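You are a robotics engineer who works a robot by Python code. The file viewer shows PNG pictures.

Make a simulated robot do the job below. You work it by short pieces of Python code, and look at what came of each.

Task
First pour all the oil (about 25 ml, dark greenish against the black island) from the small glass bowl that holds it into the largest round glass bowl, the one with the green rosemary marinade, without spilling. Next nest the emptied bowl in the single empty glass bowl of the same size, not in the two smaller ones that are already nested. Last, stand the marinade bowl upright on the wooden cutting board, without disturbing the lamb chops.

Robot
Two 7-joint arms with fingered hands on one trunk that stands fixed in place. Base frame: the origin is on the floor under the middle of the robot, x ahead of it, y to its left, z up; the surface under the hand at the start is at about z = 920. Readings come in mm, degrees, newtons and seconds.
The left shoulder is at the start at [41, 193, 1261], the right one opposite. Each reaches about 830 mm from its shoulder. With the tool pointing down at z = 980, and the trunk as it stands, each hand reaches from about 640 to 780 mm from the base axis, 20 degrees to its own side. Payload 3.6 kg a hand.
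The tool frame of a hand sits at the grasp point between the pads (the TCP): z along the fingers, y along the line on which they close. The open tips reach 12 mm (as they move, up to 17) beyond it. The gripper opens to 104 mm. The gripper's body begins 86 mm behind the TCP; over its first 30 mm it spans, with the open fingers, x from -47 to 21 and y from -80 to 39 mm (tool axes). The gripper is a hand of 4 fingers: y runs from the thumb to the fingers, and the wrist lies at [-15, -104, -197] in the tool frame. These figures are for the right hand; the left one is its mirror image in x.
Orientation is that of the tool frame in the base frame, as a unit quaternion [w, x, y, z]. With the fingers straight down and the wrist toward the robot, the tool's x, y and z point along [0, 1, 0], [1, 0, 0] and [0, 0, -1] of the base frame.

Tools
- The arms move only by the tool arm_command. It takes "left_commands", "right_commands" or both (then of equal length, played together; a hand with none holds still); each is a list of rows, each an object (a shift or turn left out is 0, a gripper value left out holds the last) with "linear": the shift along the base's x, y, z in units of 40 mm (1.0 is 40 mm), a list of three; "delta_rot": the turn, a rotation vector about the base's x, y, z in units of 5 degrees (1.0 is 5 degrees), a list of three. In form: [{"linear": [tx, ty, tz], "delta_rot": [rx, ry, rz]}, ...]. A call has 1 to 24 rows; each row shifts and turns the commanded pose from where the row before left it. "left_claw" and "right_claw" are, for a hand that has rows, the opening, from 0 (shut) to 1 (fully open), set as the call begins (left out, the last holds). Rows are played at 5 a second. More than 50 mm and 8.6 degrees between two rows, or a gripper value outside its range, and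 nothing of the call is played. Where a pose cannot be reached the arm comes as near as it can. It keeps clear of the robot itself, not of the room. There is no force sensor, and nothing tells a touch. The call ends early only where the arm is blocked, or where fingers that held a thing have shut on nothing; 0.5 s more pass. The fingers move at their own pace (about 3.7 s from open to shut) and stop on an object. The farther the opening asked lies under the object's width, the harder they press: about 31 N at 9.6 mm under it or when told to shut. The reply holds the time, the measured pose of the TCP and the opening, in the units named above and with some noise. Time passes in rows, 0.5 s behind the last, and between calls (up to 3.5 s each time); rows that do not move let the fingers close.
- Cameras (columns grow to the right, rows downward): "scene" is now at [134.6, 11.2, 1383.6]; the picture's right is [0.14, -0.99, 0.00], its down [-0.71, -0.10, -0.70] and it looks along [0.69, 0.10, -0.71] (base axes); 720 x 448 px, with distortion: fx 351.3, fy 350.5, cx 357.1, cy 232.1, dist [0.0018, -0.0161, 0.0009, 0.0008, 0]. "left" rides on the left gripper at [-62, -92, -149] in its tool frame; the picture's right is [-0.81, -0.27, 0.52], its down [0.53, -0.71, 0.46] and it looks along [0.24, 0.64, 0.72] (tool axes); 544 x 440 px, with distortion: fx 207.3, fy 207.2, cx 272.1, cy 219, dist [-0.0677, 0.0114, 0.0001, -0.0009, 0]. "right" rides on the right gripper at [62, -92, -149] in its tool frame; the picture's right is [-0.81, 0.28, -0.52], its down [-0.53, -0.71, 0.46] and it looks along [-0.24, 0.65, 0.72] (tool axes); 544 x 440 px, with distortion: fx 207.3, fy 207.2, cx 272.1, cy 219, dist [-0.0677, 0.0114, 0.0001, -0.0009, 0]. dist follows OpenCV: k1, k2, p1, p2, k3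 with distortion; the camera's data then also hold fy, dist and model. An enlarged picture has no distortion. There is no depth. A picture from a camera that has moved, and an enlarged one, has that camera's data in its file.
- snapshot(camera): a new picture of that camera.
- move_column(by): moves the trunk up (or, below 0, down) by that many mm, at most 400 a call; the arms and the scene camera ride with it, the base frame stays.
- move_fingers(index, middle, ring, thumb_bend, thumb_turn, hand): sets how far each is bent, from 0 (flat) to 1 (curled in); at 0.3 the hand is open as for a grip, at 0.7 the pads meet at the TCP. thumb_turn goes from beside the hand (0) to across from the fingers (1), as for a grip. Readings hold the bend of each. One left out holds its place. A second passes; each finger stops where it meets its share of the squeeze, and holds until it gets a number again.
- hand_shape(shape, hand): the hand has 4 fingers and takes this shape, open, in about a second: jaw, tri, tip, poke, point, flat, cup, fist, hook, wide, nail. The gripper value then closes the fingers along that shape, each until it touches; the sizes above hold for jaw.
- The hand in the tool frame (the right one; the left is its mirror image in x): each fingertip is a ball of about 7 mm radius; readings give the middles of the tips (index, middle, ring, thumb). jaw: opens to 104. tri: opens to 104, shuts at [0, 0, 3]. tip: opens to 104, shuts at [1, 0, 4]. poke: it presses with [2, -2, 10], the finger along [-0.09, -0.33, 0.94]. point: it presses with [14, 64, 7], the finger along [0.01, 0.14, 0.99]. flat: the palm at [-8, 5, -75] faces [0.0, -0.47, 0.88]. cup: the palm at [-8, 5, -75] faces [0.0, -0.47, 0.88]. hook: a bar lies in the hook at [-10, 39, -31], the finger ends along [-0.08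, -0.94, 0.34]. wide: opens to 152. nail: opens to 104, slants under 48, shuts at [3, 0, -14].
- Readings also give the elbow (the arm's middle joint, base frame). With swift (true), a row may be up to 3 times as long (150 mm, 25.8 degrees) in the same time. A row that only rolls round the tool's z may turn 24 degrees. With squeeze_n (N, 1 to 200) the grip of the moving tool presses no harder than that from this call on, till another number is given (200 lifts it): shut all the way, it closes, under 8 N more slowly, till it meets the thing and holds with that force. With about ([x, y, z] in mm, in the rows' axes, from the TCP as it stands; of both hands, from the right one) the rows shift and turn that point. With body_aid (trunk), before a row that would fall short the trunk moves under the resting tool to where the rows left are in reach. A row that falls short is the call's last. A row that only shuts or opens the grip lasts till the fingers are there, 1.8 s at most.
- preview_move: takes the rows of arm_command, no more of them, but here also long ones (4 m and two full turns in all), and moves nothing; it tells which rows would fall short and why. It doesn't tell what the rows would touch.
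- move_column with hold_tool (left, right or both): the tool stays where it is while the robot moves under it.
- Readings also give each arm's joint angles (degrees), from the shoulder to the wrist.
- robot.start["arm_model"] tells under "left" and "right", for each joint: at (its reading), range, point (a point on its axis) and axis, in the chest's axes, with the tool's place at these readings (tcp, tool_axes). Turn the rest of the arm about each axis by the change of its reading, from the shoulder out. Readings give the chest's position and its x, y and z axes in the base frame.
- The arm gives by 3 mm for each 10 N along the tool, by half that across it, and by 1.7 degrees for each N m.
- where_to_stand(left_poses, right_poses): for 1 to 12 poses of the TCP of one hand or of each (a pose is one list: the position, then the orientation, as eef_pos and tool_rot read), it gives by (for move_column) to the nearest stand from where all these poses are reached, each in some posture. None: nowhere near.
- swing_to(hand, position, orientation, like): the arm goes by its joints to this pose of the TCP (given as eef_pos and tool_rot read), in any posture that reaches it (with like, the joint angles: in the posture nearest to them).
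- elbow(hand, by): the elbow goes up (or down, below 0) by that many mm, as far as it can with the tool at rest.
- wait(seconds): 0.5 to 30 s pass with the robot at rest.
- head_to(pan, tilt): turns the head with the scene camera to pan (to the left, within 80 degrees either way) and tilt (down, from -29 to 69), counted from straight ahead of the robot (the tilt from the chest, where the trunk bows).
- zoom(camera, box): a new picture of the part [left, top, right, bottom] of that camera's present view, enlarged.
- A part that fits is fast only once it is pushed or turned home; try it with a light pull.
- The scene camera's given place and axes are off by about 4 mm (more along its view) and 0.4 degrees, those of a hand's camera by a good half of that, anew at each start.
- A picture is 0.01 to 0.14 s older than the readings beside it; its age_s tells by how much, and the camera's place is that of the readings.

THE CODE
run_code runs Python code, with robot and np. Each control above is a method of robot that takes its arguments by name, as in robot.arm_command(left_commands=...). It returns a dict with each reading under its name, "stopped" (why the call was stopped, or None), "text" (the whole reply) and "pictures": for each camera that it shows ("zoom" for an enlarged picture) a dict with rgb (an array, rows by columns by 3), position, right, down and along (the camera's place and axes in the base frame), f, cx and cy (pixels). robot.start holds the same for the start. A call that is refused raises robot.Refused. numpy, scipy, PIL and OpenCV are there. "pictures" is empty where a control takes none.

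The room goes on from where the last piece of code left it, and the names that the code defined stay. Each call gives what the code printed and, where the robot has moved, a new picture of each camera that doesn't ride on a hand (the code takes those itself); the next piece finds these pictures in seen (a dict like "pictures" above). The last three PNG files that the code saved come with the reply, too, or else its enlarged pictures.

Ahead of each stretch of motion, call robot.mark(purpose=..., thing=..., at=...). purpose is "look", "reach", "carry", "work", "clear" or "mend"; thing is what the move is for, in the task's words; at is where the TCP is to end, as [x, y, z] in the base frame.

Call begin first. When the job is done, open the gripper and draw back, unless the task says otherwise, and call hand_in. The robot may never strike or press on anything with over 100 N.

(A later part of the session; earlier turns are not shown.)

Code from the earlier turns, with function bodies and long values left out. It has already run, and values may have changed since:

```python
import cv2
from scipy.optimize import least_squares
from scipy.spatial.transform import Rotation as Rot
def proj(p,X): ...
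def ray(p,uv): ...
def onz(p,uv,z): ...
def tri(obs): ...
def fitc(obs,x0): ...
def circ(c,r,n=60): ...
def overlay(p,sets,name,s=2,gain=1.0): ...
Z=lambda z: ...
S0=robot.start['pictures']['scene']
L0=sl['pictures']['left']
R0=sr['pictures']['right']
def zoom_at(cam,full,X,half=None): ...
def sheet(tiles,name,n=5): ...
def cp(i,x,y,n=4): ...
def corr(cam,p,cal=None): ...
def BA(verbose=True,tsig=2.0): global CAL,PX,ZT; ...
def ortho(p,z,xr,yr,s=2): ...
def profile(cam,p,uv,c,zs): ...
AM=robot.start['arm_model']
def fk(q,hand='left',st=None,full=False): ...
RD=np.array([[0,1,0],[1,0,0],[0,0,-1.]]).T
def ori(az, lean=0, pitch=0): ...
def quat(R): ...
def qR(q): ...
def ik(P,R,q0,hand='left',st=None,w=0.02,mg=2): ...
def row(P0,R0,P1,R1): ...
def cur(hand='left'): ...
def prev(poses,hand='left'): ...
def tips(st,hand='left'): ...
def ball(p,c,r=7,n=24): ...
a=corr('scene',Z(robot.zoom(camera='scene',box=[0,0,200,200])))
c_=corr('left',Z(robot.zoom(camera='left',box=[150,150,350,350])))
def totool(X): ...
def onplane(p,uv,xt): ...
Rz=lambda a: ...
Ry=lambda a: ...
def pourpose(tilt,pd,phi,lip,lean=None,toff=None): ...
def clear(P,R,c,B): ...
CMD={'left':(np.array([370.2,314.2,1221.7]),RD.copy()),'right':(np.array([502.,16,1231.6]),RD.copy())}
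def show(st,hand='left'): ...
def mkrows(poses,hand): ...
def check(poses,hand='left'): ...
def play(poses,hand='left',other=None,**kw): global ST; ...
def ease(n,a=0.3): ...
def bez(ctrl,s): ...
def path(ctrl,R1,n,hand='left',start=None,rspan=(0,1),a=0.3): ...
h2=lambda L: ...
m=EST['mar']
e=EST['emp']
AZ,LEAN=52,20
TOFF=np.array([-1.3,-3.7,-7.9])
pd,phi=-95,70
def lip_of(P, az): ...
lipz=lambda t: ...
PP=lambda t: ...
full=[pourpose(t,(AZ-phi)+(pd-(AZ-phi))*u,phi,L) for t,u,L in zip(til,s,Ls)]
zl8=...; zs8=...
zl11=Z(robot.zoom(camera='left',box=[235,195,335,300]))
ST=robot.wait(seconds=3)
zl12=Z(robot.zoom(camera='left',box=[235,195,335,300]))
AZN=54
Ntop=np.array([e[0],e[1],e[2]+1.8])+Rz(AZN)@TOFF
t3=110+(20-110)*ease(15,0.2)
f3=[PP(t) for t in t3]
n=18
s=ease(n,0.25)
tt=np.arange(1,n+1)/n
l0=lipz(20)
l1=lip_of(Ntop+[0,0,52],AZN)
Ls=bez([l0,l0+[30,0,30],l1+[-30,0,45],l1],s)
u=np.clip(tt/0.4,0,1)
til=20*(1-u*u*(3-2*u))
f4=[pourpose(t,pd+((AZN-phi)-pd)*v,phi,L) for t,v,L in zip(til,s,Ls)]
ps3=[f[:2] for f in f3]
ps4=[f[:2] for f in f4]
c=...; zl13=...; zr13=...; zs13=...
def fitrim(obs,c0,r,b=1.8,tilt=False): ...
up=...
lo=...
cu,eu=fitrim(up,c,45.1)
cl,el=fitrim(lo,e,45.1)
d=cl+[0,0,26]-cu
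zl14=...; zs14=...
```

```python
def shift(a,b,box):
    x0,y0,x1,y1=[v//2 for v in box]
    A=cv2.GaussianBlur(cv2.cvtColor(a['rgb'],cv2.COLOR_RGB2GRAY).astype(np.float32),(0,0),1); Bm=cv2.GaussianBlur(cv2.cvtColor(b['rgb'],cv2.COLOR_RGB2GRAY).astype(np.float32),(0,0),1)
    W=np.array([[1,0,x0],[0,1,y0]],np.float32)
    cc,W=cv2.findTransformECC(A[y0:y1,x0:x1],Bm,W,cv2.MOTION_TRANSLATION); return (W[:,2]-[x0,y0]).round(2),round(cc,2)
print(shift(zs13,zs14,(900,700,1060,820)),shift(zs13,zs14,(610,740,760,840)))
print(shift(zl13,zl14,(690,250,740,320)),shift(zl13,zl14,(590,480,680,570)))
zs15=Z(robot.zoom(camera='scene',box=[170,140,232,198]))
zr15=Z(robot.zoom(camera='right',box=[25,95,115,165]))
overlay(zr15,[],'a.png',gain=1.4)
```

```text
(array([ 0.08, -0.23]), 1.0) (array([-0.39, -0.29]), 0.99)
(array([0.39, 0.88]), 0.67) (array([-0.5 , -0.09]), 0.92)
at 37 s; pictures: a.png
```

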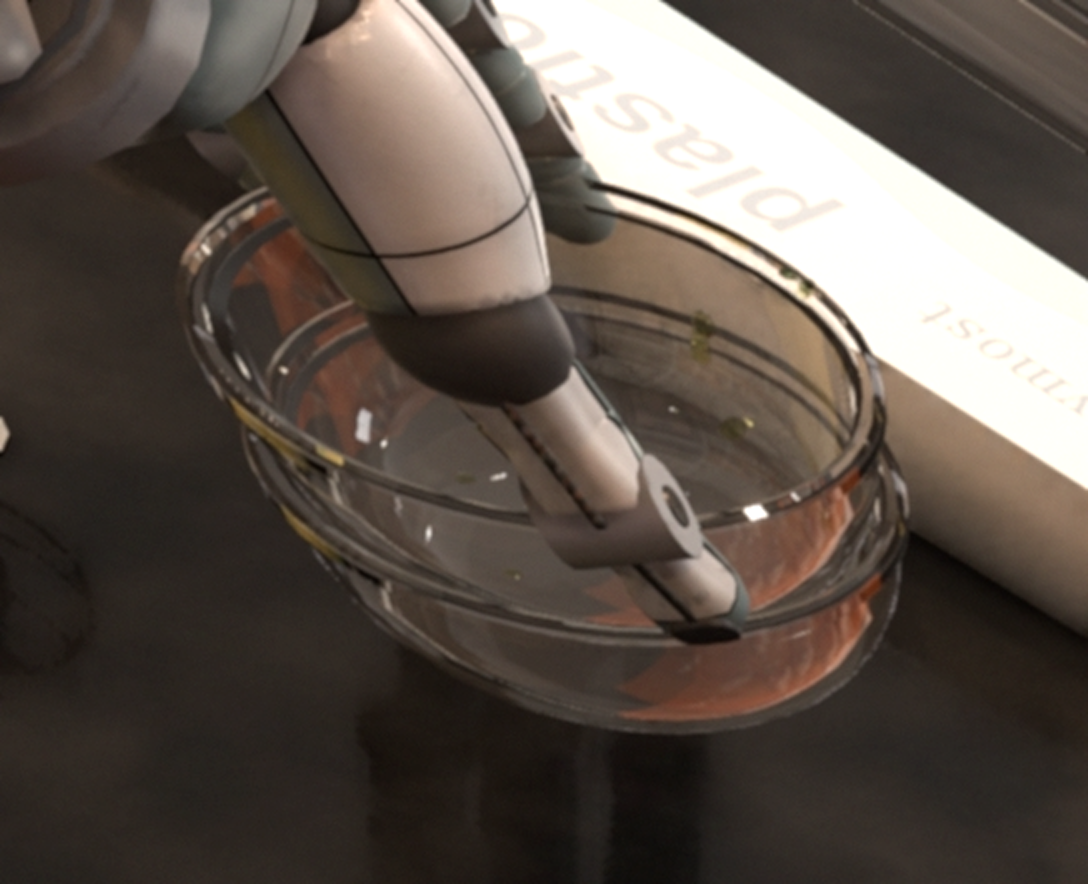

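```python
P=CMD['left'][0]
play(path([P+[0.8,-0.8,-3]],None,3))
zs16=Z(robot.zoom(camera='scene',box=[135,120,255,200]))
print(shift(zs13,zs16,(900,700,1060,820)))
robot.mark(purpose='clear',thing='emptied bowl',at=[float(v) for v in CMD['left'][0]+[0,0,45]])
play([CMD['left']]*2,left_claw=0.97)
zl17=Z(robot.zoom(camera='left',box=[215,195,365,345]))
zs17=Z(robot.zoom(camera='scene',box=[135,120,255,200]))
for nm,cam,z in (('a','scene',zs16),('b','scene',zs17),('c','left',zl17)):
    overlay(corr(cam,z),[circ(cl,45),circ(cl+[0,0,22],45)],nm+'.png',gain=1.3)
```

```text
t 37.5 stopped None
  eef_pos [691.3, 406.5, 977.0]
  finger_gap 78.9
  bend [0.38, 0.39, 0.42, 0.42, 0.99]
  fingertips [[-5.9, 47.9, 3.9], [10.9, 47.3, 3.1], [26.9, 43.6, -0.2], [0.2, -47.3, 3.2]]
  joint angles [-60.3, 145.7, 32.0, 54.0, 88.6, -28.9, 96.9]
  elbow [304.9, 357.7, 1290.6]
  err [-1.35  0.02 -0.05] [ 0.02 -0.1   0.17] chest [23.2, 0.3, 1267.4]
left joints allow a turn about the tool's z of: [20.0, -10.0]
(array([ 1.02, -1.75]), 0.99)
t 39.6 stopped None
  eef_pos [691.1, 406.7, 977.0]
  finger_gap 94.6
  bend [0.31, 0.31, 0.31, 0.35, 0.97]
  fingertips [[-6.1, 56.6, 3.0], [11.5, 57.4, 4.4], [28.3, 57.7, -0.3], [-0.1, -57.6, 2.2]]
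  joint angles [-60.3, 145.7, 31.9, 54.0, 88.6, -28.9, 96.9]
  elbow [304.9, 357.7, 1290.6]
  err [-1.55  0.22 -0.05] [ 0.02 -0.1   0.17] chest [23.2, 0.2, 1267.4]
left joints allow a turn about the tool's z of: [20.0, -10.0]
at 41 s; pictures: scene, a.png, b.png, c.png
```

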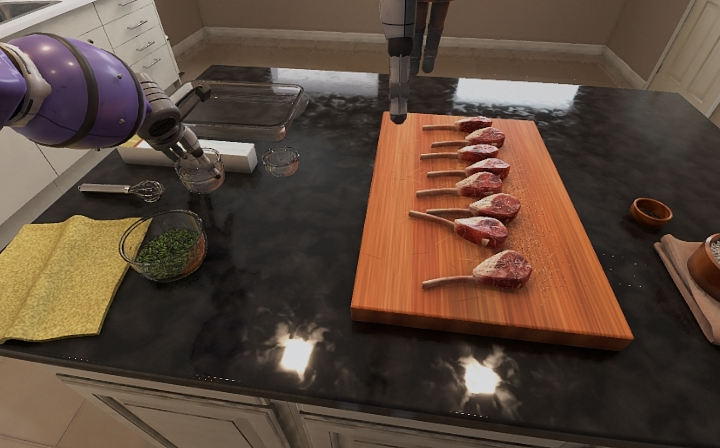

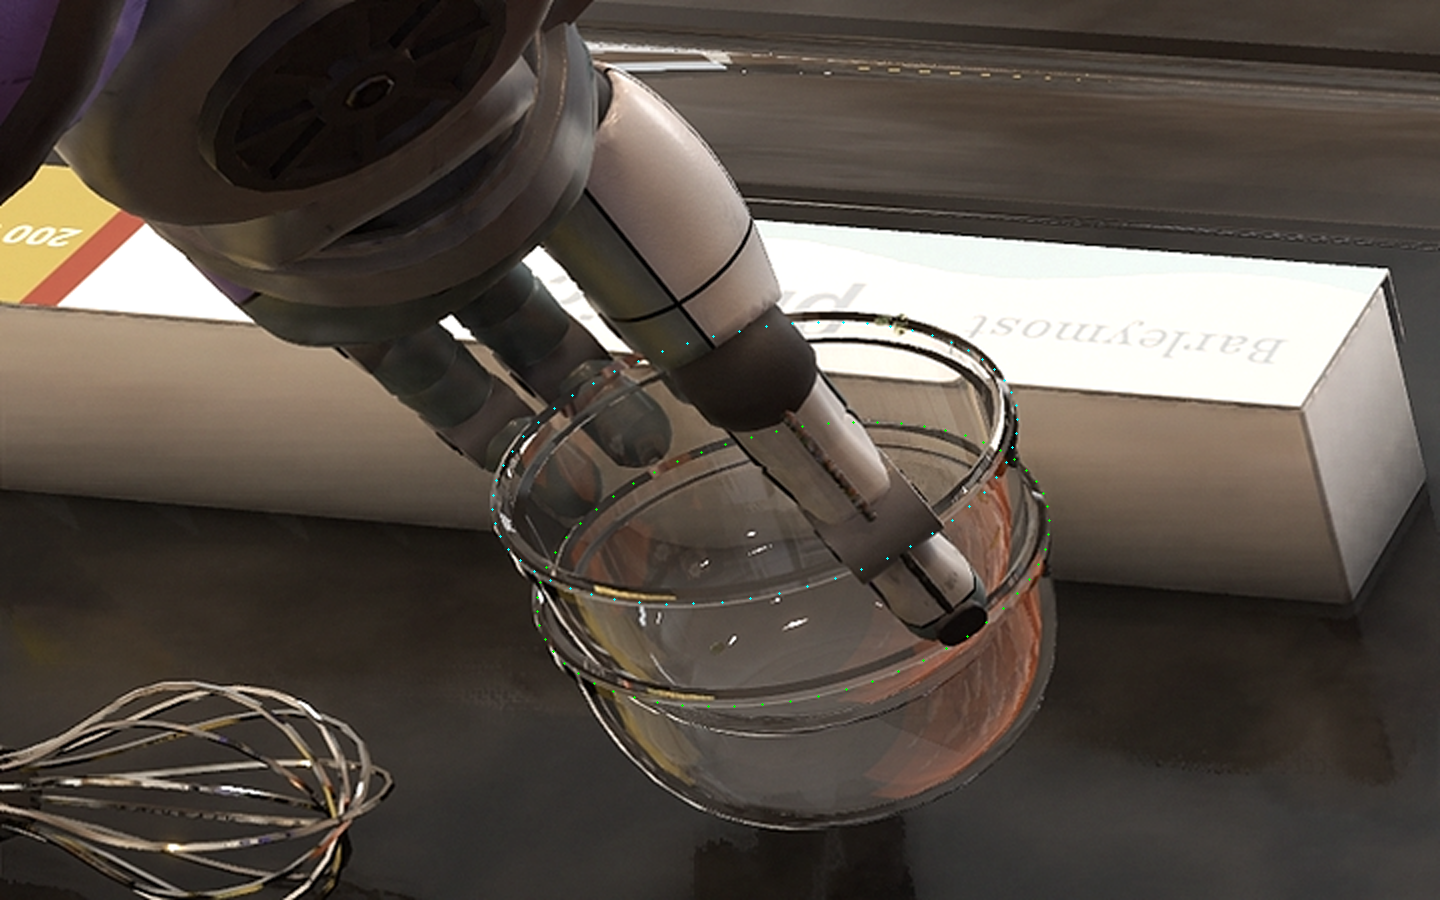

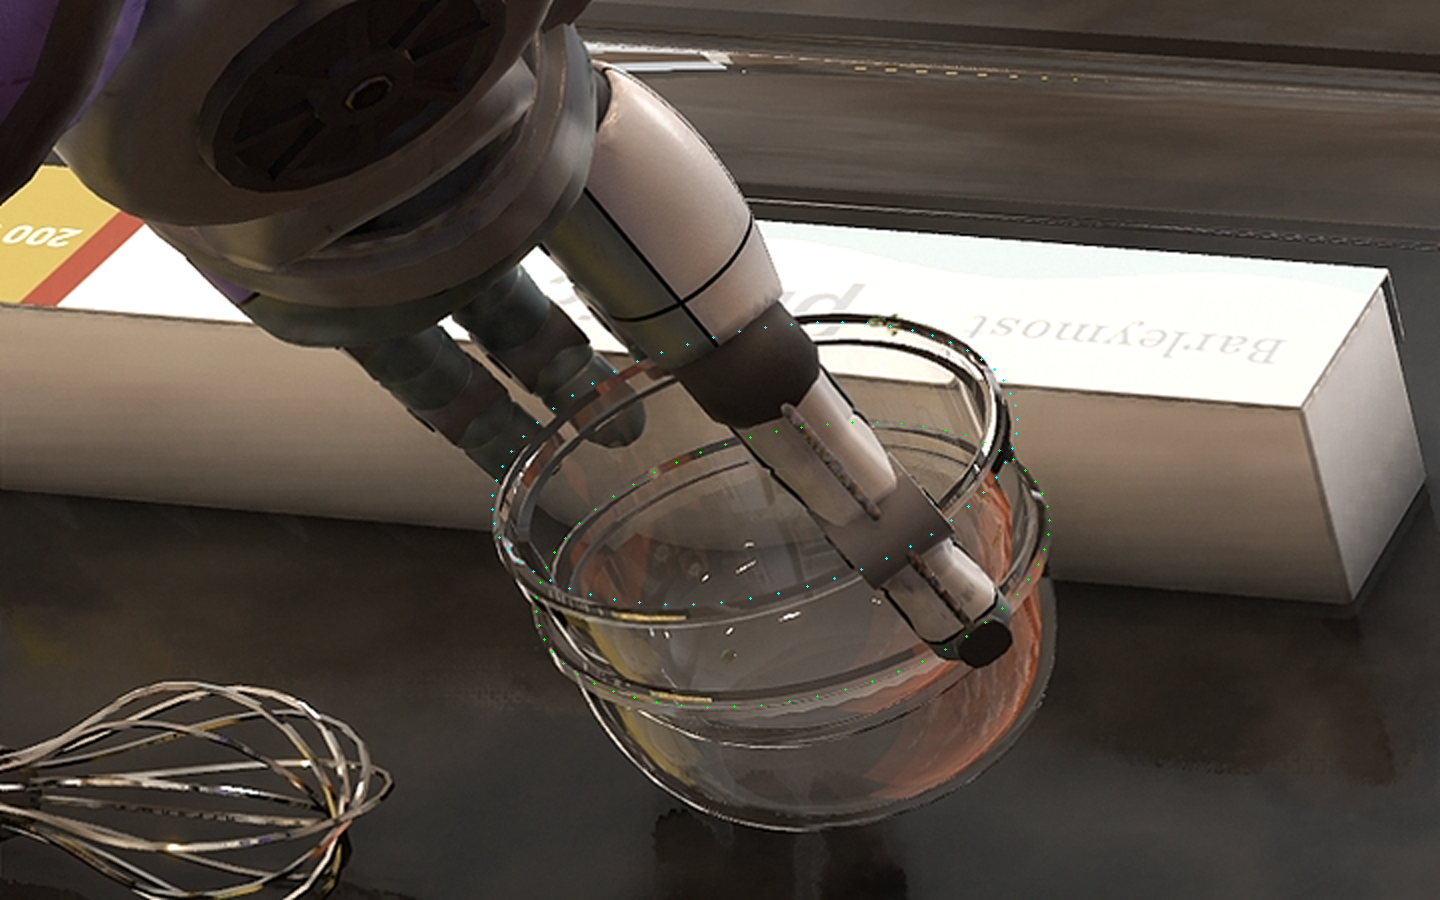

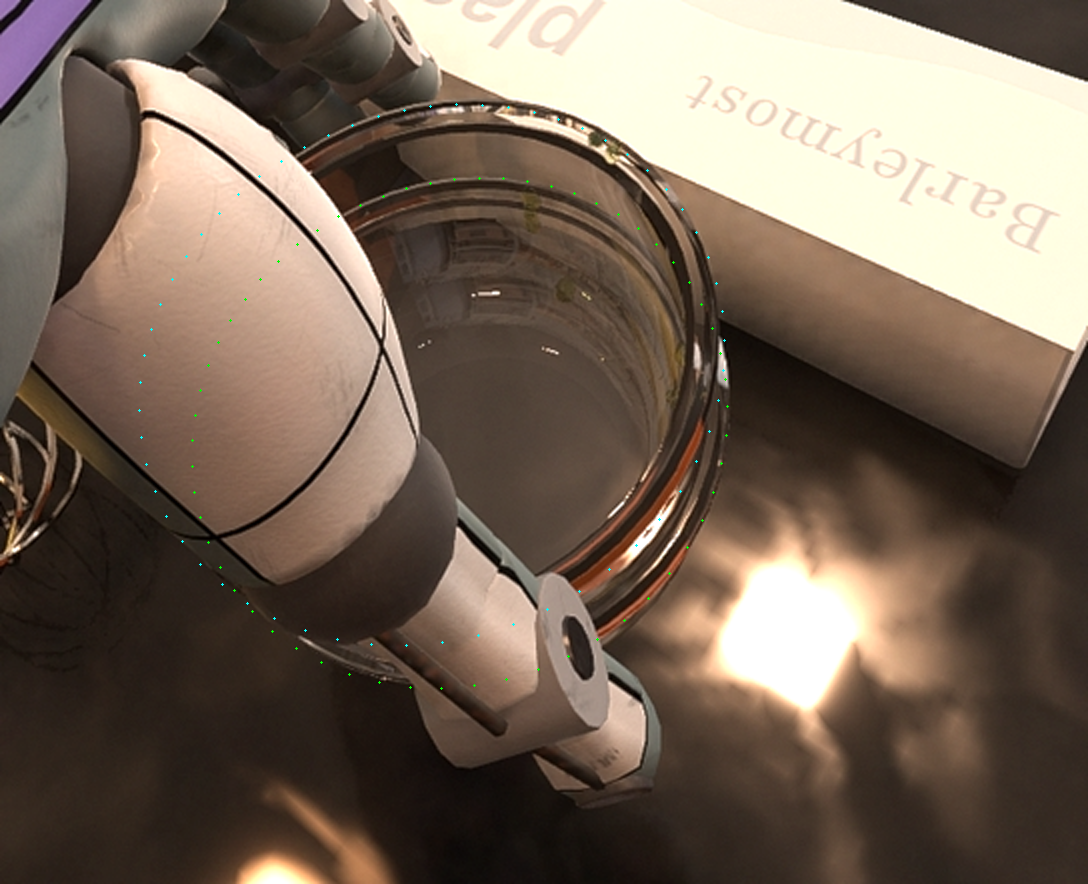

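```python
CMD['left']=(np.array(ST['left_eef_pos'])+[0.5,0,0],CMD['left'][1])
LM=6
GM=np.array([m[0],m[1],975.5]); PL=np.array([537,-8,1015.5])
P=CMD['left'][0]
for az,azp in ((30,-20),(20,-20),(10,-20),(10,-10),(0,-30),(0,0),(-15,-35)):
    print(az,azp,prev([(P+[0,0,45],CMD['left'][1]),(GM+[0,0,50],ori(az,LM)),(GM,ori(az,LM)),(GM+[0,0,60],ori(az,LM)),(PL+[0,0,25],ori(azp,LM)),(PL,ori(azp,LM)),(PL+[0,0,60],ori(azp,LM))]).split('\n')[0])
print(prev([(np.array([480,-200,1232.]),RD)],'right'))
# bone tips
Sc=corr('scene',S0);Lc=corr('left',L0);Rc=corr('right',R0)
print(tri([(Sc,(423,284)),(Lc,(499.5,163)),(Rc,(213.5,345))]),tri([(Sc,(409.5,213)),(Lc,(424,130)),(Rc,(237,264))]))
```

```text
30 -20 left hand would fall short: row 5, 6, 7 (row 5: joint 1, 2 at its end (1 is at the shoulder); short by 24.0 mm and 3.0 degrees; the last pose is in reach with the trunk moved by 50.0 mm; with body_aid the robot looks for a place from which the rows are in reach)
20 -20 left hand would fall short: row 5, 6, 7 (row 5: joint 1, 2 at its end (1 is at the shoulder); short by 25.0 mm and 3.0 degrees; the last pose is in reach with the trunk moved by 50.0 mm; with body_aid the robot looks for a place from which the rows are in reach)
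10 -20 left hand would fall short: row 5, 6, 7 (row 5: joint 1, 2 at its end (1 is at the shoulder); short by 25.0 mm and 2.0 degrees; the last pose is in reach with the trunk moved by 50.0 mm; with body_aid the robot looks for a place from which the rows are in reach)
10 -10 left hand would fall short: row 5, 6, 7 (row 5: joint 1, 2 at its end (1 is at the shoulder); short by 35.0 mm and 2.0 degrees; the last pose is in reach with the trunk moved by 50.0 mm; with body_aid the robot looks for a place from which the rows are in reach)
0 -30 left hand would fall short: row 5, 6, 7 (row 5: joint 1, 2 at its end (1 is at the shoulder); short by 20.0 mm and 2.0 degrees; another posture of the arm reaches the last pose; with body_aid the robot looks for a place from which the rows are in reach)
0 0 left hand would fall short: row 5, 6, 7 (row 5: joint 1, 2 at its end (1 is at the shoulder); short by 48.0 mm and 0.0 degrees; the last pose is in reach with the trunk moved by 50.0 mm; with body_aid the robot looks for a place from which the rows are in reach)
-15 -35 left hand would fall short: row 5, 6, 7 (row 5: joint 1, 2 at its end (1 is at the shoulder); short by 18.0 mm and 1.0 degrees; another posture of the arm reaches the last pose; with body_aid the robot looks for a place from which the rows are in reach)
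every row is in reach
right fingertips at the last pose, as now bent (base frame): [[538.0, -194.0, 1229.0], [539.0, -211.0, 1228.0], [539.0, -228.0, 1232.0], [421.0, -200.0, 1230.0]]
(array([452.73, -42.95, 966.56]), [np.float64(1.746210218005924), np.float64(1.4176308645033928), np.float64(0.356684614726348)]) (array([609.49, -20.67, 965.44]), [np.float64(1.511409485876244), np.float64(0.5537659849208525), np.float64(1.591680476112517)])
at 46 s; pictures: scene
```

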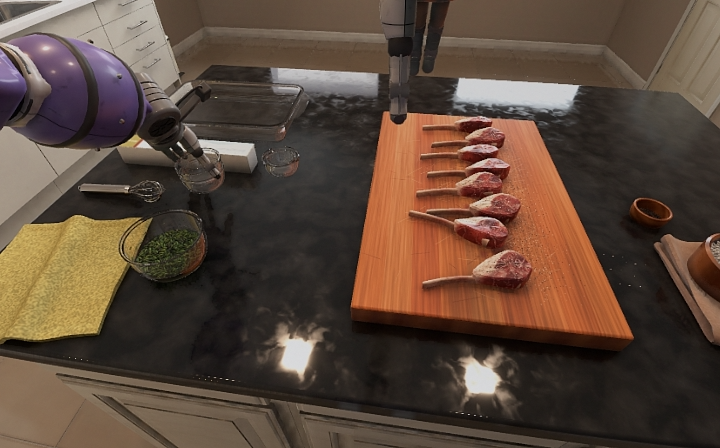

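```python
PL=np.array([530,-8,1015.5])
for az,azp in ((0,-50),(0,-60),(0,-70),(0,-80),(0,-90),(-20,-70),(-35,-70),(-50,-70)):
    print(az,azp,prev([(P+[0,0,45],CMD['left'][1]),(GM+[0,0,50],ori(az,LM)),(GM,ori(az,LM)),(GM+[0,0,60],ori(az,LM)),(PL+[0,0,25],ori(azp,LM)),(PL,ori(azp,LM)),(PL+[0,-15,0],ori(azp,LM)),(PL+[0,0,60],ori(azp,LM))]).split('\n')[0])
for azp in (-60,-70,-80):
    q,er=ik(PL,ori(azp,LM),np.array([-55,140,40,90,60,-70,0.])); print(q.round(0),er,fk(q,full=True)[2][[3,5]].round(0))
```

```text
0 -50 left hand would fall short: row 5, 6, 7, 8 (row 5: joint 1, 2 at its end (1 is at the shoulder); short by 14.0 mm and 2.0 degrees; another posture of the arm reaches the last pose; with body_aid the robot looks for a place from which the rows are in reach)
0 -60 left hand would fall short: row 5, 6, 7, 8 (row 5: joint 1, 2 at its end (1 is at the shoulder); short by 21.0 mm and 3.0 degrees; another posture of the arm reaches the last pose; with body_aid the robot looks for a place from which the rows are in reach)
0 -70 left hand would fall short: row 5, 6, 7, 8 (row 5: joint 1, 2 at its end (1 is at the shoulder); short by 29.0 mm and 5.0 degrees; another posture of the arm reaches the last pose; with body_aid the robot looks for a place from which the rows are in reach)
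0 -80 left hand would fall short: row 5, 6, 7, 8 (row 5: joint 1, 2 at its end (1 is at the shoulder); short by 41.0 mm and 8.0 degrees; another posture of the arm reaches the last pose; with body_aid the robot looks for a place from which the rows are in reach)
0 -90 left hand would fall short: row 5, 6, 7, 8 (row 5: joint 1, 2 at its end (1 is at the shoulder); short by 53.0 mm and 12.0 degrees; another posture of the arm reaches the last pose; with body_aid the robot looks for a place from which the rows are in reach)
-20 -70 left hand would fall short: row 5, 6, 7, 8 (row 5: joint 1, 2 at its end (1 is at the shoulder); short by 33.0 mm and 4.0 degrees; another posture of the arm reaches the last pose; with body_aid the robot looks for a place from which the rows are in reach)
-35 -70 left hand would fall short: row 5, 6, 7, 8 (row 5: joint 1, 2 at its end (1 is at the shoulder); short by 32.0 mm and 3.0 degrees; another posture of the arm reaches the last pose; with body_aid the robot looks for a place from which the rows are in reach)
-50 -70 left hand would fall short: row 5, 6, 7, 8 (row 5: joint 1, 2 at its end (1 is at the shoulder); short by 35.0 mm and 2.0 degrees; another posture of the arm reaches the last pose; with body_aid the robot looks for a place from which the rows are in reach)
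[-64. 145.  69.  96. 102. -30.  -3.] 27.35748835962503 [[ 312.  349. 1289.]
 [ 480.  129. 1206.]]
[-64. 145.  68.  93. 115. -32. -23.] 33.93821794888179 [[ 312.  350. 1289.]
 [ 489.  136. 1206.]]
[-64. 145.  68.  92. 124. -34. -39.] 42.25768889590455 [[ 312.  350. 1289.]
 [ 496.  142. 1207.]]
at 52 s; pictures: scene
```

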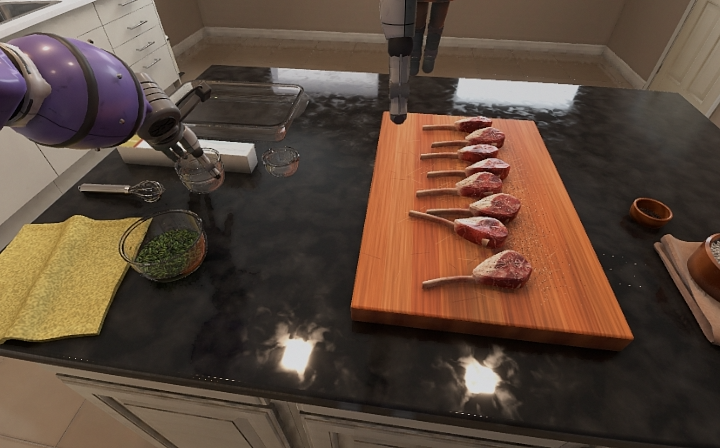

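```python
qn=np.array(ST['left_joint angles'])
A=P+[-25,0,75]
qa,er=ik(A,CMD['left'][1],qn+[8,-5,0,8,0,0,0]); print('qa',qa.round(0),er,fk(qa,full=True)[2][3])
def ik_el(Pt,R,seed,ez):
    rng=np.array(AM['left']['range'])
    def res(q):
        p,r,pts=fk(q,full=True); return np.r_[p-Pt,np.degrees(Rot.from_matrix(r@R.T).as_rotvec())*3,0.3*(pts[3][2]-ez)]
    s=least_squares(res,seed,bounds=(rng[:,0]+2,rng[:,1]-2)); return s.x,np.linalg.norm(s.fun[:6])
tp=np.array(robot.start['left_fingertips'])
for az in (10,-15,-40):
  for ez in (1160,1220,1280,1340,1400):
    qb,er=ik_el(GM+[0,0,75],ori(az,LM),np.array([100,55,-80,100,80,-70,10.]),ez)
    tr=[fk(qa+(qb-qa)*s) for s in np.linspace(0,1,21)]
    Ps=np.array([t[0] for t in tr]); zmin=min((t[0]+tp@t[1].T)[:,2].min() for t in tr)
    print(az,ez,qb.round(0),round(er,1),'len',int(np.linalg.norm(np.diff(Ps,axis=0),axis=1).sum()),'zmin',int(zmin),'zmax',int(Ps[:,2].max()),'mid',Ps[[5,10,15]].round(0).tolist())
for azp in (-30,-45,-60):
  for ez in (1160,1220,1280,1340):
    q,er=ik_el(PL,ori(azp,LM),np.array([100,25,-80,80,80,-70,10.]),ez); print('place',azp,ez,q.round(0),round(er,1))
```

```text
qa [-45. 140.  29.  69.  86. -35.  99.] 0.004125876049566645 [ 275.79  381.11 1351.57]
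10 1160 [ 39.  68.  -9. 112.  58. -75.  37.] 0.0 len 496 zmin 1025 zmax 1101 mid [[563.0, 538.0, 1102.0], [474.0, 565.0, 1079.0], [451.0, 498.0, 1040.0]]
10 1220 [ 56.  80. -36. 112.  64. -64.  44.] 0.0 len 543 zmin 1031 zmax 1123 mid [[564.0, 550.0, 1122.0], [470.0, 584.0, 1099.0], [449.0, 511.0, 1049.0]]
10 1280 [ 140.   82. -127.  112.   68.  -52.   50.] 0.0 len 897 zmin 985 zmax 1189 mid [[495.0, 653.0, 1190.0], [366.0, 673.0, 1087.0], [422.0, 514.0, 1002.0]]
10 1340 [ 154.   78. -145.  111.   71.  -49.   52.] 4.8 len 951 zmin 961 zmax 1188 mid [[476.0, 672.0, 1189.0], [358.0, 668.0, 1055.0], [436.0, 483.0, 983.0]]
10 1400 [ 154.   75. -145.  110.   72.  -49.   52.] 11.0 len 952 zmin 954 zmax 1184 mid [[474.0, 674.0, 1184.0], [362.0, 663.0, 1046.0], [443.0, 473.0, 979.0]]
-15 1160 [ 41.  68.  -9. 102.  77. -72.   3.] 0.0 len 516 zmin 1026 zmax 1111 mid [[563.0, 544.0, 1110.0], [471.0, 573.0, 1087.0], [448.0, 503.0, 1044.0]]
-15 1220 [ 58.  80. -37. 102.  86. -58.   5.] 0.0 len 561 zmin 1031 zmax 1130 mid [[563.0, 554.0, 1129.0], [466.0, 590.0, 1105.0], [446.0, 515.0, 1052.0]]
-15 1280 [ 138.   82. -126.  102.   96.  -45.    5.] 0.0 len 895 zmin 987 zmax 1190 mid [[496.0, 652.0, 1191.0], [366.0, 673.0, 1089.0], [420.0, 516.0, 1003.0]]
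-15 1340 [ 153.   78. -145.  101.  101.  -42.    3.] 4.3 len 950 zmin 963 zmax 1188 mid [[475.0, 672.0, 1189.0], [356.0, 668.0, 1057.0], [434.0, 485.0, 984.0]]
-15 1400 [ 153.   75. -145.  100.  103.  -43.    3.] 10.0 len 952 zmin 956 zmax 1185 mid [[473.0, 674.0, 1184.0], [359.0, 664.0, 1049.0], [439.0, 477.0, 980.0]]
-40 1160 [ 53.  64. -17.  89.  91. -80. -29.] 0.0 len 616 zmin 1015 zmax 1126 mid [[548.0, 574.0, 1127.0], [442.0, 606.0, 1092.0], [428.0, 521.0, 1037.0]]
-40 1220 [ 74.  75. -51.  89. 105. -66. -31.] 0.0 len 678 zmin 1016 zmax 1145 mid [[541.0, 590.0, 1145.0], [427.0, 626.0, 1103.0], [423.0, 531.0, 1037.0]]
-40 1280 [ 127.   77. -116.   89.  121.  -54.  -37.] 0.0 len 886 zmin 977 zmax 1176 mid [[491.0, 652.0, 1176.0], [361.0, 667.0, 1076.0], [411.0, 515.0, 996.0]]
-40 1340 [ 148.   71. -145.   89.  133.  -48.  -44.] 1.9 len 965 zmin 939 zmax 1173 mid [[461.0, 677.0, 1170.0], [345.0, 655.0, 1028.0], [425.0, 468.0, 966.0]]
-40 1400 [ 148.   70. -145.   87.  134.  -49.  -44.] 6.4 len 970 zmin 934 zmax 1171 mid [[459.0, 679.0, 1167.0], [346.0, 653.0, 1022.0], [428.0, 463.0, 964.0]]
place -30 1160 [ 85.  29. -69.  99.  54. -68.  38.] 0.0
place -30 1220 [ 99.  31. -88.  99.  61. -57.  46.] 0.0
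place -30 1280 [ 113.   30. -106.   99.   67.  -45.   53.] 0.0
place -30 1340 [ 127.   24. -125.   99.   72.  -32.   61.] 0.0
place -45 1160 [ 85.  29. -67.  94.  66. -65.  16.] 0.0
place -45 1220 [ 99.  32. -87.  94.  76. -52.  21.] 0.0
place -45 1280 [ 113.   30. -107.   94.   85.  -39.   25.] 0.0
place -45 1340 [ 127.   24. -127.   94.   98.  -25.   24.] 0.0
place -60 1160 [ 85.  27. -65.  86.  78. -66.  -6.] 0.0
place -60 1220 [ 99.  30. -86.  86.  92. -52.  -5.] 0.0
place -60 1280 [ 113.   28. -108.   86.  107.  -39.   -8.] 0.0
place -60 1340 [ 127.   22. -129.   86.  134.  -26.  -22.] 0.0
at 52 s; pictures: none, as the robot has not moved
```

```python
AZM=-5
ps=path([P+[0,0,45],P+[0,0,60],P+[-25,0,75]],None,8)
pr=path([np.array([480,-200,1232.])],None,8,hand='right')
qb,er=ik_el(GM+[0,0,75],ori(AZM,LM),np.array([40,65,-5,105,70,-75,15.]),1140); print(qb,er)
if check(ps) and check(pr,'right'):
    robot.mark(purpose='clear',thing='nested bowls; the right hand makes room over the cutting board',at=[float(v) for v in ps[-1][0]])
    play(ps,other=pr,left_claw=1.0)
    zl18=Z(robot.zoom(camera='left',box=[215,195,365,345])); overlay(zl18,[],'a.png')
    if ST['stopped'] is None:
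        robot.mark(purpose='reach',thing='marinade bowl',at=[float(v) for v in GM])
        try:
            ST=robot.swing_to(hand='left',position=[float(v) for v in GM+[0,0,75]],orientation=quat(ori(AZM,LM)),like=[float(v) for v in qb])
            CMD['left']=(GM+[0,0,75],ori(AZM,LM)); show(ST); print(ST['text'][:300])
        except robot.Refused as ex: print('refused',ex)
```

```text
[ 37.43  63.84  -3.01 106.9   66.85 -76.09  14.69] 1.8375304133532417e-13
8 rows; max step 13.4 mm 0.0 deg
every row is in reach
left fingertips at the last pose, as now bent (base frame): [[704.0, 449.0, 1051.0], [692.0, 458.0, 1045.0], [678.0, 469.0, 1042.0], [632.0, 360.0, 1050.0]]
8 rows; max step 34.7 mm 0.0 deg
every row is in reach
right fingertips at the last pose, as now bent (base frame): [[538.0, -194.0, 1229.0], [539.0, -211.0, 1228.0], [539.0, -228.0, 1232.0], [421.0, -200.0, 1230.0]]
t 56.5 stopped None
  eef_pos [665.4, 407.8, 1052.1]
  finger_gap 98.1
  bend [0.31, 0.3, 0.3, 0.33, 0.97]
  fingertips [[-6.1, 56.6, 3.0], [11.2, 59.0, 3.9], [27.8, 60.2, -0.4], [0.4, -60.5, 0.8]]
  joint angles [-46.8, 138.4, 33.3, 68.5, 82.2, -37.4, 98.5]
  elbow [273.8, 390.6, 1343.7]
  err [-1.2  1.1  0.1] [ 0.02 -0.1   0.17] chest [21.3, -0.3, 1268.4]
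left joints allow a turn about the tool's z of: [30.0, -40.0]
right joints allow a turn about the tool's z of: [140.0, -40.0]
t 59.6 stopped None
  eef_pos [481.5, 370.8, 1050.9]
  finger_gap 98.1
  bend [0.31, 0.3, 0.3, 0.33, 0.97]
  fingertips [[-6.1, 56.6, 3.0], [11.2, 59.0, 3.9], [27.8, 60.2, -0.4], [0.4, -60.5, 0.8]]
  joint angles [37.6, 63.9, -3.4, 106.7, 66.9, -75.8, 14.6]
  elbow [118.0, 470.8, 1140.2]
  err [ 0.94 -0.19  0.4 ] [-0.09 -0.02 -0.2 ] chest [21.5, -0.5, 1268.2]
time: 59.6
left_eef_pos: [481.5, 370.8, 1050.9]
left_tool_rot: [0.036, 0.737, 0.673, -0.039]
left_finger_gap: 98.1
left_shape: jaw
left_bend: [0.31, 0.3, 0.3, 0.33, 0.97]
left_fingertips: [[-6.1, 56.6, 3.0], [11.2, 59.0, 3.9], [27.8, 60.2, -0.4], [0.4, -60.5, 0.8]]
left_joint angles: [37.6, 63.9, -3
at 60 s; pictures: scene, a.png
```

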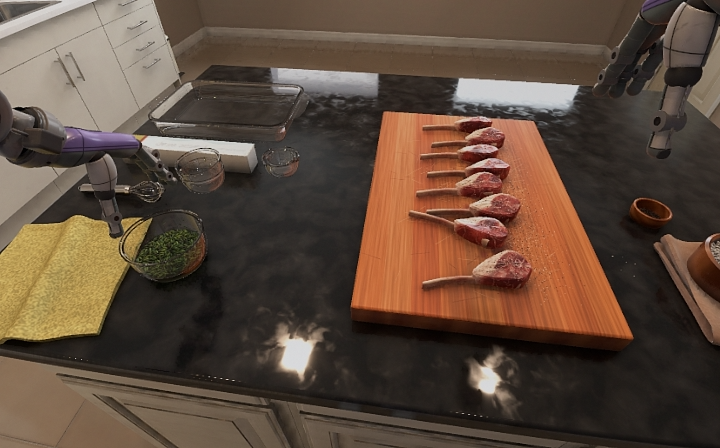

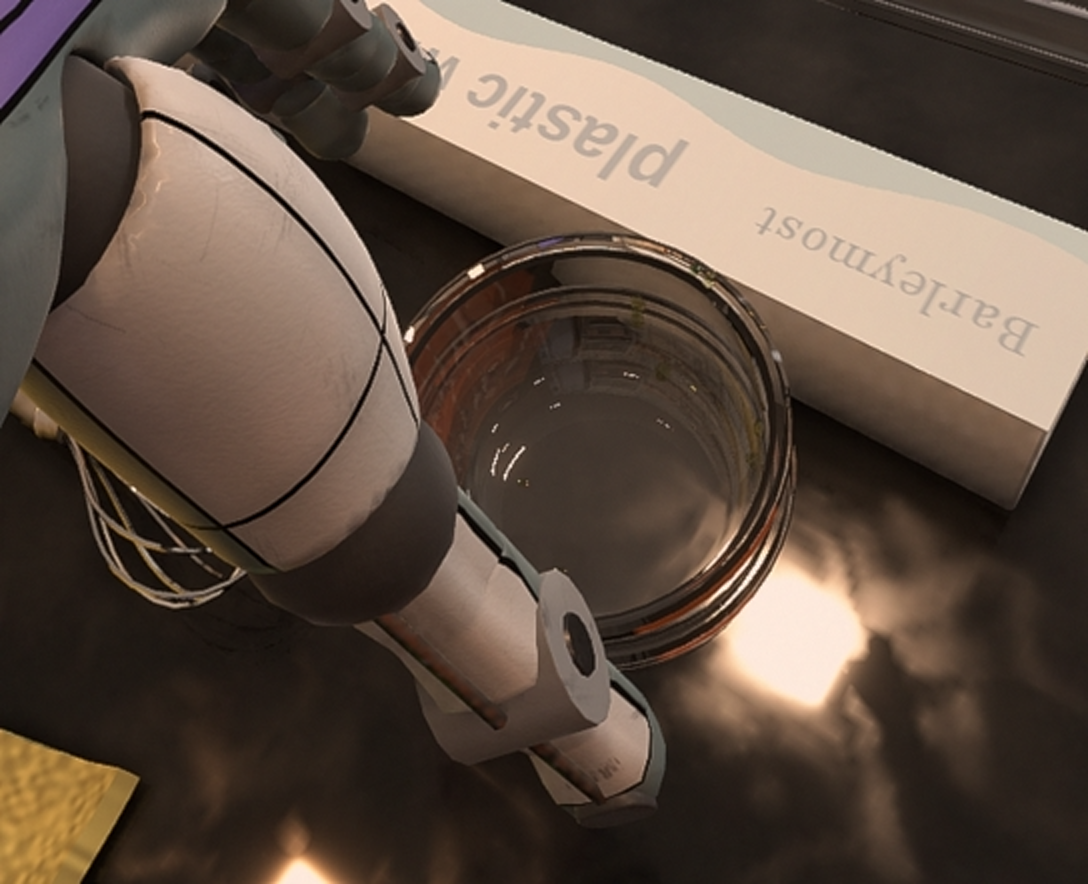

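```python
for azp in (-20,-30,-45):
    print(azp,prev([(GM,ori(AZM,LM)),(GM+[0,0,60],ori(AZM,LM)),(PL+[0,0,25],ori(azp,LM)),(PL,ori(azp,LM)),(PL+[0,0,60],ori(azp,LM))]).split('\n')[0])
ST=robot.hand_shape(shape='wide',hand='left'); show(ST)
zl19=Z(robot.zoom(camera='left',box=[205,170,385,370]))
zs19=Z(robot.zoom(camera='scene',box=[20,125,270,295]))
for nm,cam,z in (('a','left',zl19),('b','scene',zs19)):
    q=corr(cam,z); overlay(q,[circ(m,m[3])]+[ball(q,c) for c in tips(ST)],nm+'.png',gain=1.3)
```

```text
-20 every row is in reach
-30 every row is in reach
-45 every row is in reach
t 60.5 stopped None
  eef_pos [481.4, 371.1, 1051.1]
  finger_gap 150.0
  bend [0.14, 0.17, 0.16, 0.0, 1.0]
  fingertips [[-5.2, 81.9, -13.6], [11.3, 80.9, -10.0], [28.7, 80.0, -13.1], [0.0, -83.7, -13.6]]
  joint angles [37.5, 63.9, -3.3, 106.7, 67.0, -75.7, 14.7]
  elbow [115.4, 471.9, 1139.8]
  err [0.84 0.11 0.6 ] [-0.09 -0.02 -0.11] chest [21.4, -0.5, 1268.2]
at 61 s; pictures: scene, a.png, b.png
```

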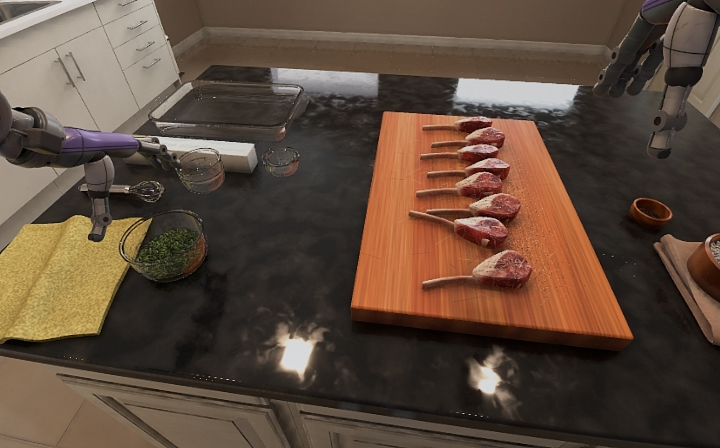

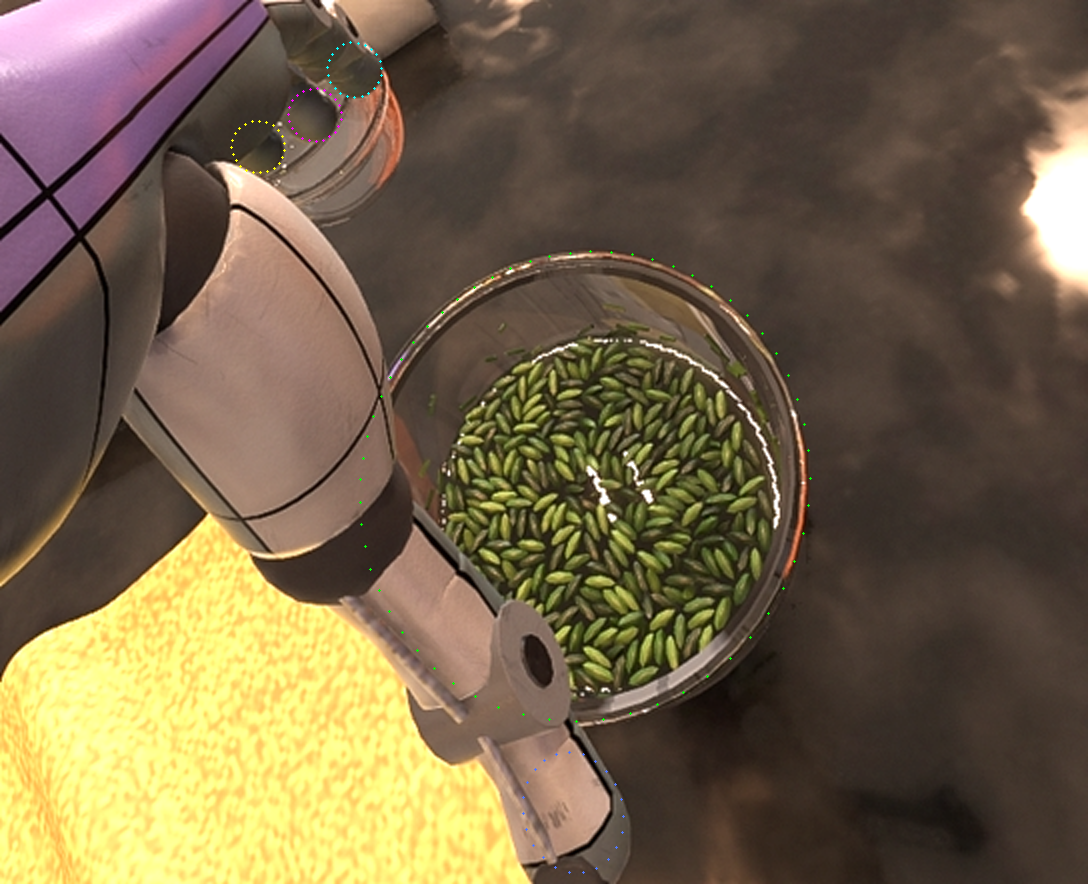

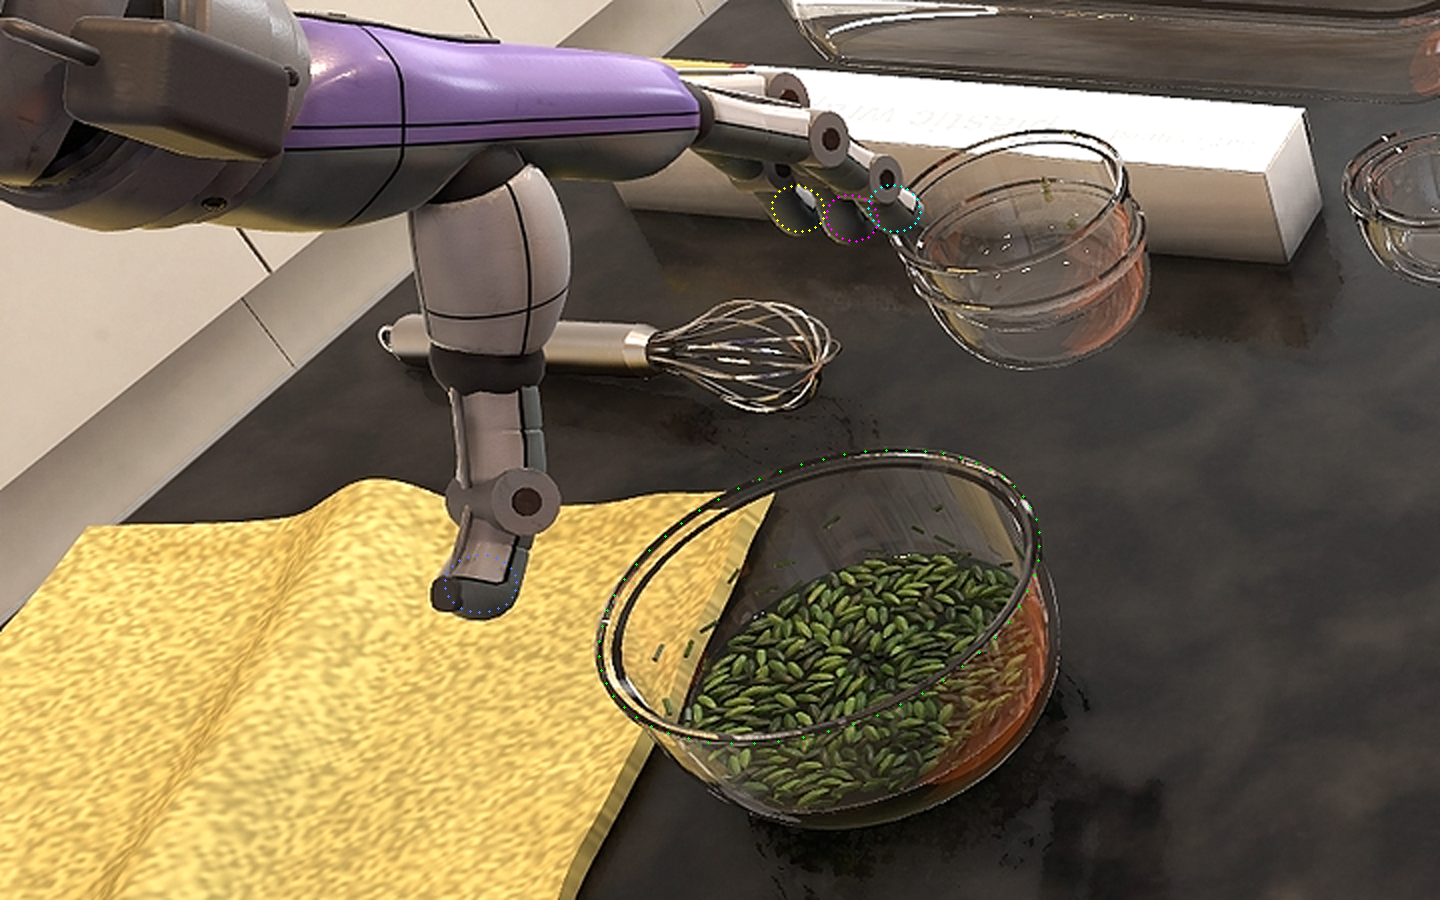

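```python
def onpl(cam,p,uv,xt,P,R):
    q=corr(cam,p); d=ray(q,h2(uv))@R; o_=(q['position']-P)@R; return (o_+d*((xt-o_[0])/d[:,0])[:,None])[0]
Pw,Rw=cur()
q1=corr('scene',zs19); q2=corr('left',zl19)
X,er=tri([(q1,h2((526,502))),(q2,h2((539,660)))]); print('wide thIP',(X-Pw)@Rw,er)
print('wide DIP',onpl('scene',zs19,(887,179),-15,Pw,Rw),'PIP',onpl('scene',zs19,(831,138),-17,Pw,Rw))
P8,R8=np.array([481.1,414.1,1037.7]),full[-1][1]
q1=corr('scene',zs8); q2=corr('left',zl8)
for nm,u,v in (('thIP',(262,398),(420,520)),('DIP',(703,250),(314,130)),('PIP',(678,177),(268,80))):
    X,er=tri([(q1,h2(u)),(q2,h2(v))]); print('0.4',nm,(X-P8)@R8,er)
Ps,Rs=np.array(robot.start['left_eef_pos']),qR(robot.start['left_tool_rot'])
def raw(p,f): 
    r=dict(p); r.update({k:f[k] for k in('position','right','down','along')}); return r
for nm,u,v in (('thIP',(98,709),(750,669)),('DIP',(552,474),(619,220)),('PIP',(472,379),(574,180))):
    X,er=tri([(corr('scene',raw(a,S0)),h2(u)),(corr('left',raw(c_,L0)),h2(v))]); print('0.3',nm,(X-Ps)@Rs,er)
```

```text
wide thIP [ -7.8  -67.15 -26.18] [np.float64(0.2932605063221431), np.float64(0.2932605063221206)]
wide DIP [-15.    75.56 -28.38] PIP [-17.    62.53 -50.06]
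0.4 thIP [-10.2  -51.17 -20.75] [np.float64(0.6321058615654144), np.float64(0.6321058615654075)]
0.4 DIP [-15.13  48.91 -13.82] [np.float64(0.16906858016231135), np.float64(0.16906858016231954)]
0.4 PIP [-17.1   45.54 -38.01] [np.float64(0.028069276576591747), np.float64(0.028069276576697916)]
0.3 thIP [-11.74 -54.67 -20.37] [np.float64(0.010620830668724662), np.float64(0.010620830668820004)]
0.3 DIP [-16.13  50.99 -13.68] [np.float64(0.016470245238015806), np.float64(0.016470245238129178)]
0.3 PIP [-18.08  42.61 -37.87] [np.float64(0.17699047267078277), np.float64(0.1769904726706629)]
at 61 s; pictures: none, as the robot has not moved
```

```python
GM=np.array([m[0],m[1],973.5])+Rz(AZM)@[0,-5.5,0]
CMD['left']=(np.array(ST['left_eef_pos']),CMD['left'][1])
ps=path([GM+[0,0,45],GM],None,8)
if check(ps):
    robot.mark(purpose='reach',thing='marinade bowl',at=[float(v) for v in GM])
    play(ps)
    zl20=Z(robot.zoom(camera='left',box=[205,170,385,370]))
    if ST['stopped'] is None and np.linalg.norm(np.array(ST['left_eef_pos'])-GM)<3:
        play([CMD['left']],left_claw=0.0,squeeze_n=24)
    zl21=Z(robot.zoom(camera='left',box=[205,170,385,370]))
    zs21=Z(robot.zoom(camera='scene',box=[70,170,250,300]))
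    for nm,cam,z in (('a','left',zl21),('b','scene',zs21)):
        q=corr(cam,z); overlay(q,[circ(m,m[3])]+[ball(q,c) for c in tips(ST)],nm+'.png',gain=1.3)
    print(tips(ST), np.linalg.norm(tips(ST)[:,:2]-m[:2],axis=1))
```

```text
8 rows; max step 12.5 mm 0.0 deg
every row is in reach
left fingertips at the last pose, as now bent (base frame): [[561.0, 354.0, 987.0], [561.0, 370.0, 983.0], [562.0, 388.0, 983.0], [396.0, 374.0, 987.0]]
t 62.5 stopped None
  eef_pos [478.4, 365.6, 971.7]
  finger_gap 152.1
  bend [0.14, 0.16, 0.13, 0.0, 1.0]
  fingertips [[-5.2, 81.9, -13.6], [10.8, 83.4, -13.1], [28.8, 83.8, -17.2], [0.2, -82.9, -15.4]]
  joint angles [28.1, 59.9, -4.3, 105.1, 60.9, -66.3, 12.8]
  elbow [97.4, 461.0, 1112.2]
  err [-1.68  0.09 -1.8 ] [-0.09 -0.02 -0.11] chest [21.4, -0.5, 1268.2]
left joints allow a turn about the tool's z of: [160.0, -160.0]
t 64.6 stopped None
  eef_pos [479.3, 365.0, 973.3]
  finger_gap 120.4
  bend [0.27, 0.26, 0.28, 0.06, 0.97]
  fingertips [[-5.9, 66.4, -2.3], [11.7, 66.0, -0.8], [27.7, 63.2, -1.4], [-0.7, -67.6, -2.4]]
  joint angles [28.1, 59.9, -4.1, 105.1, 61.0, -66.3, 12.7]
  elbow [97.4, 461.1, 1110.0]
  err [-0.78 -0.51 -0.2 ] [-0.1  -0.19 -0.19] chest [21.5, -0.5, 1268.2]
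left joints allow a turn about the tool's z of: [160.0, -160.0]
[[544.91 353.4  976.44]
 [546.09 370.7  973.08]
 [544.75 386.86 971.97]
 [411.93 370.67 975.53]] [66.71 65.53 66.12 68.64]
at 65 s; pictures: scene, a.png, b.png
```

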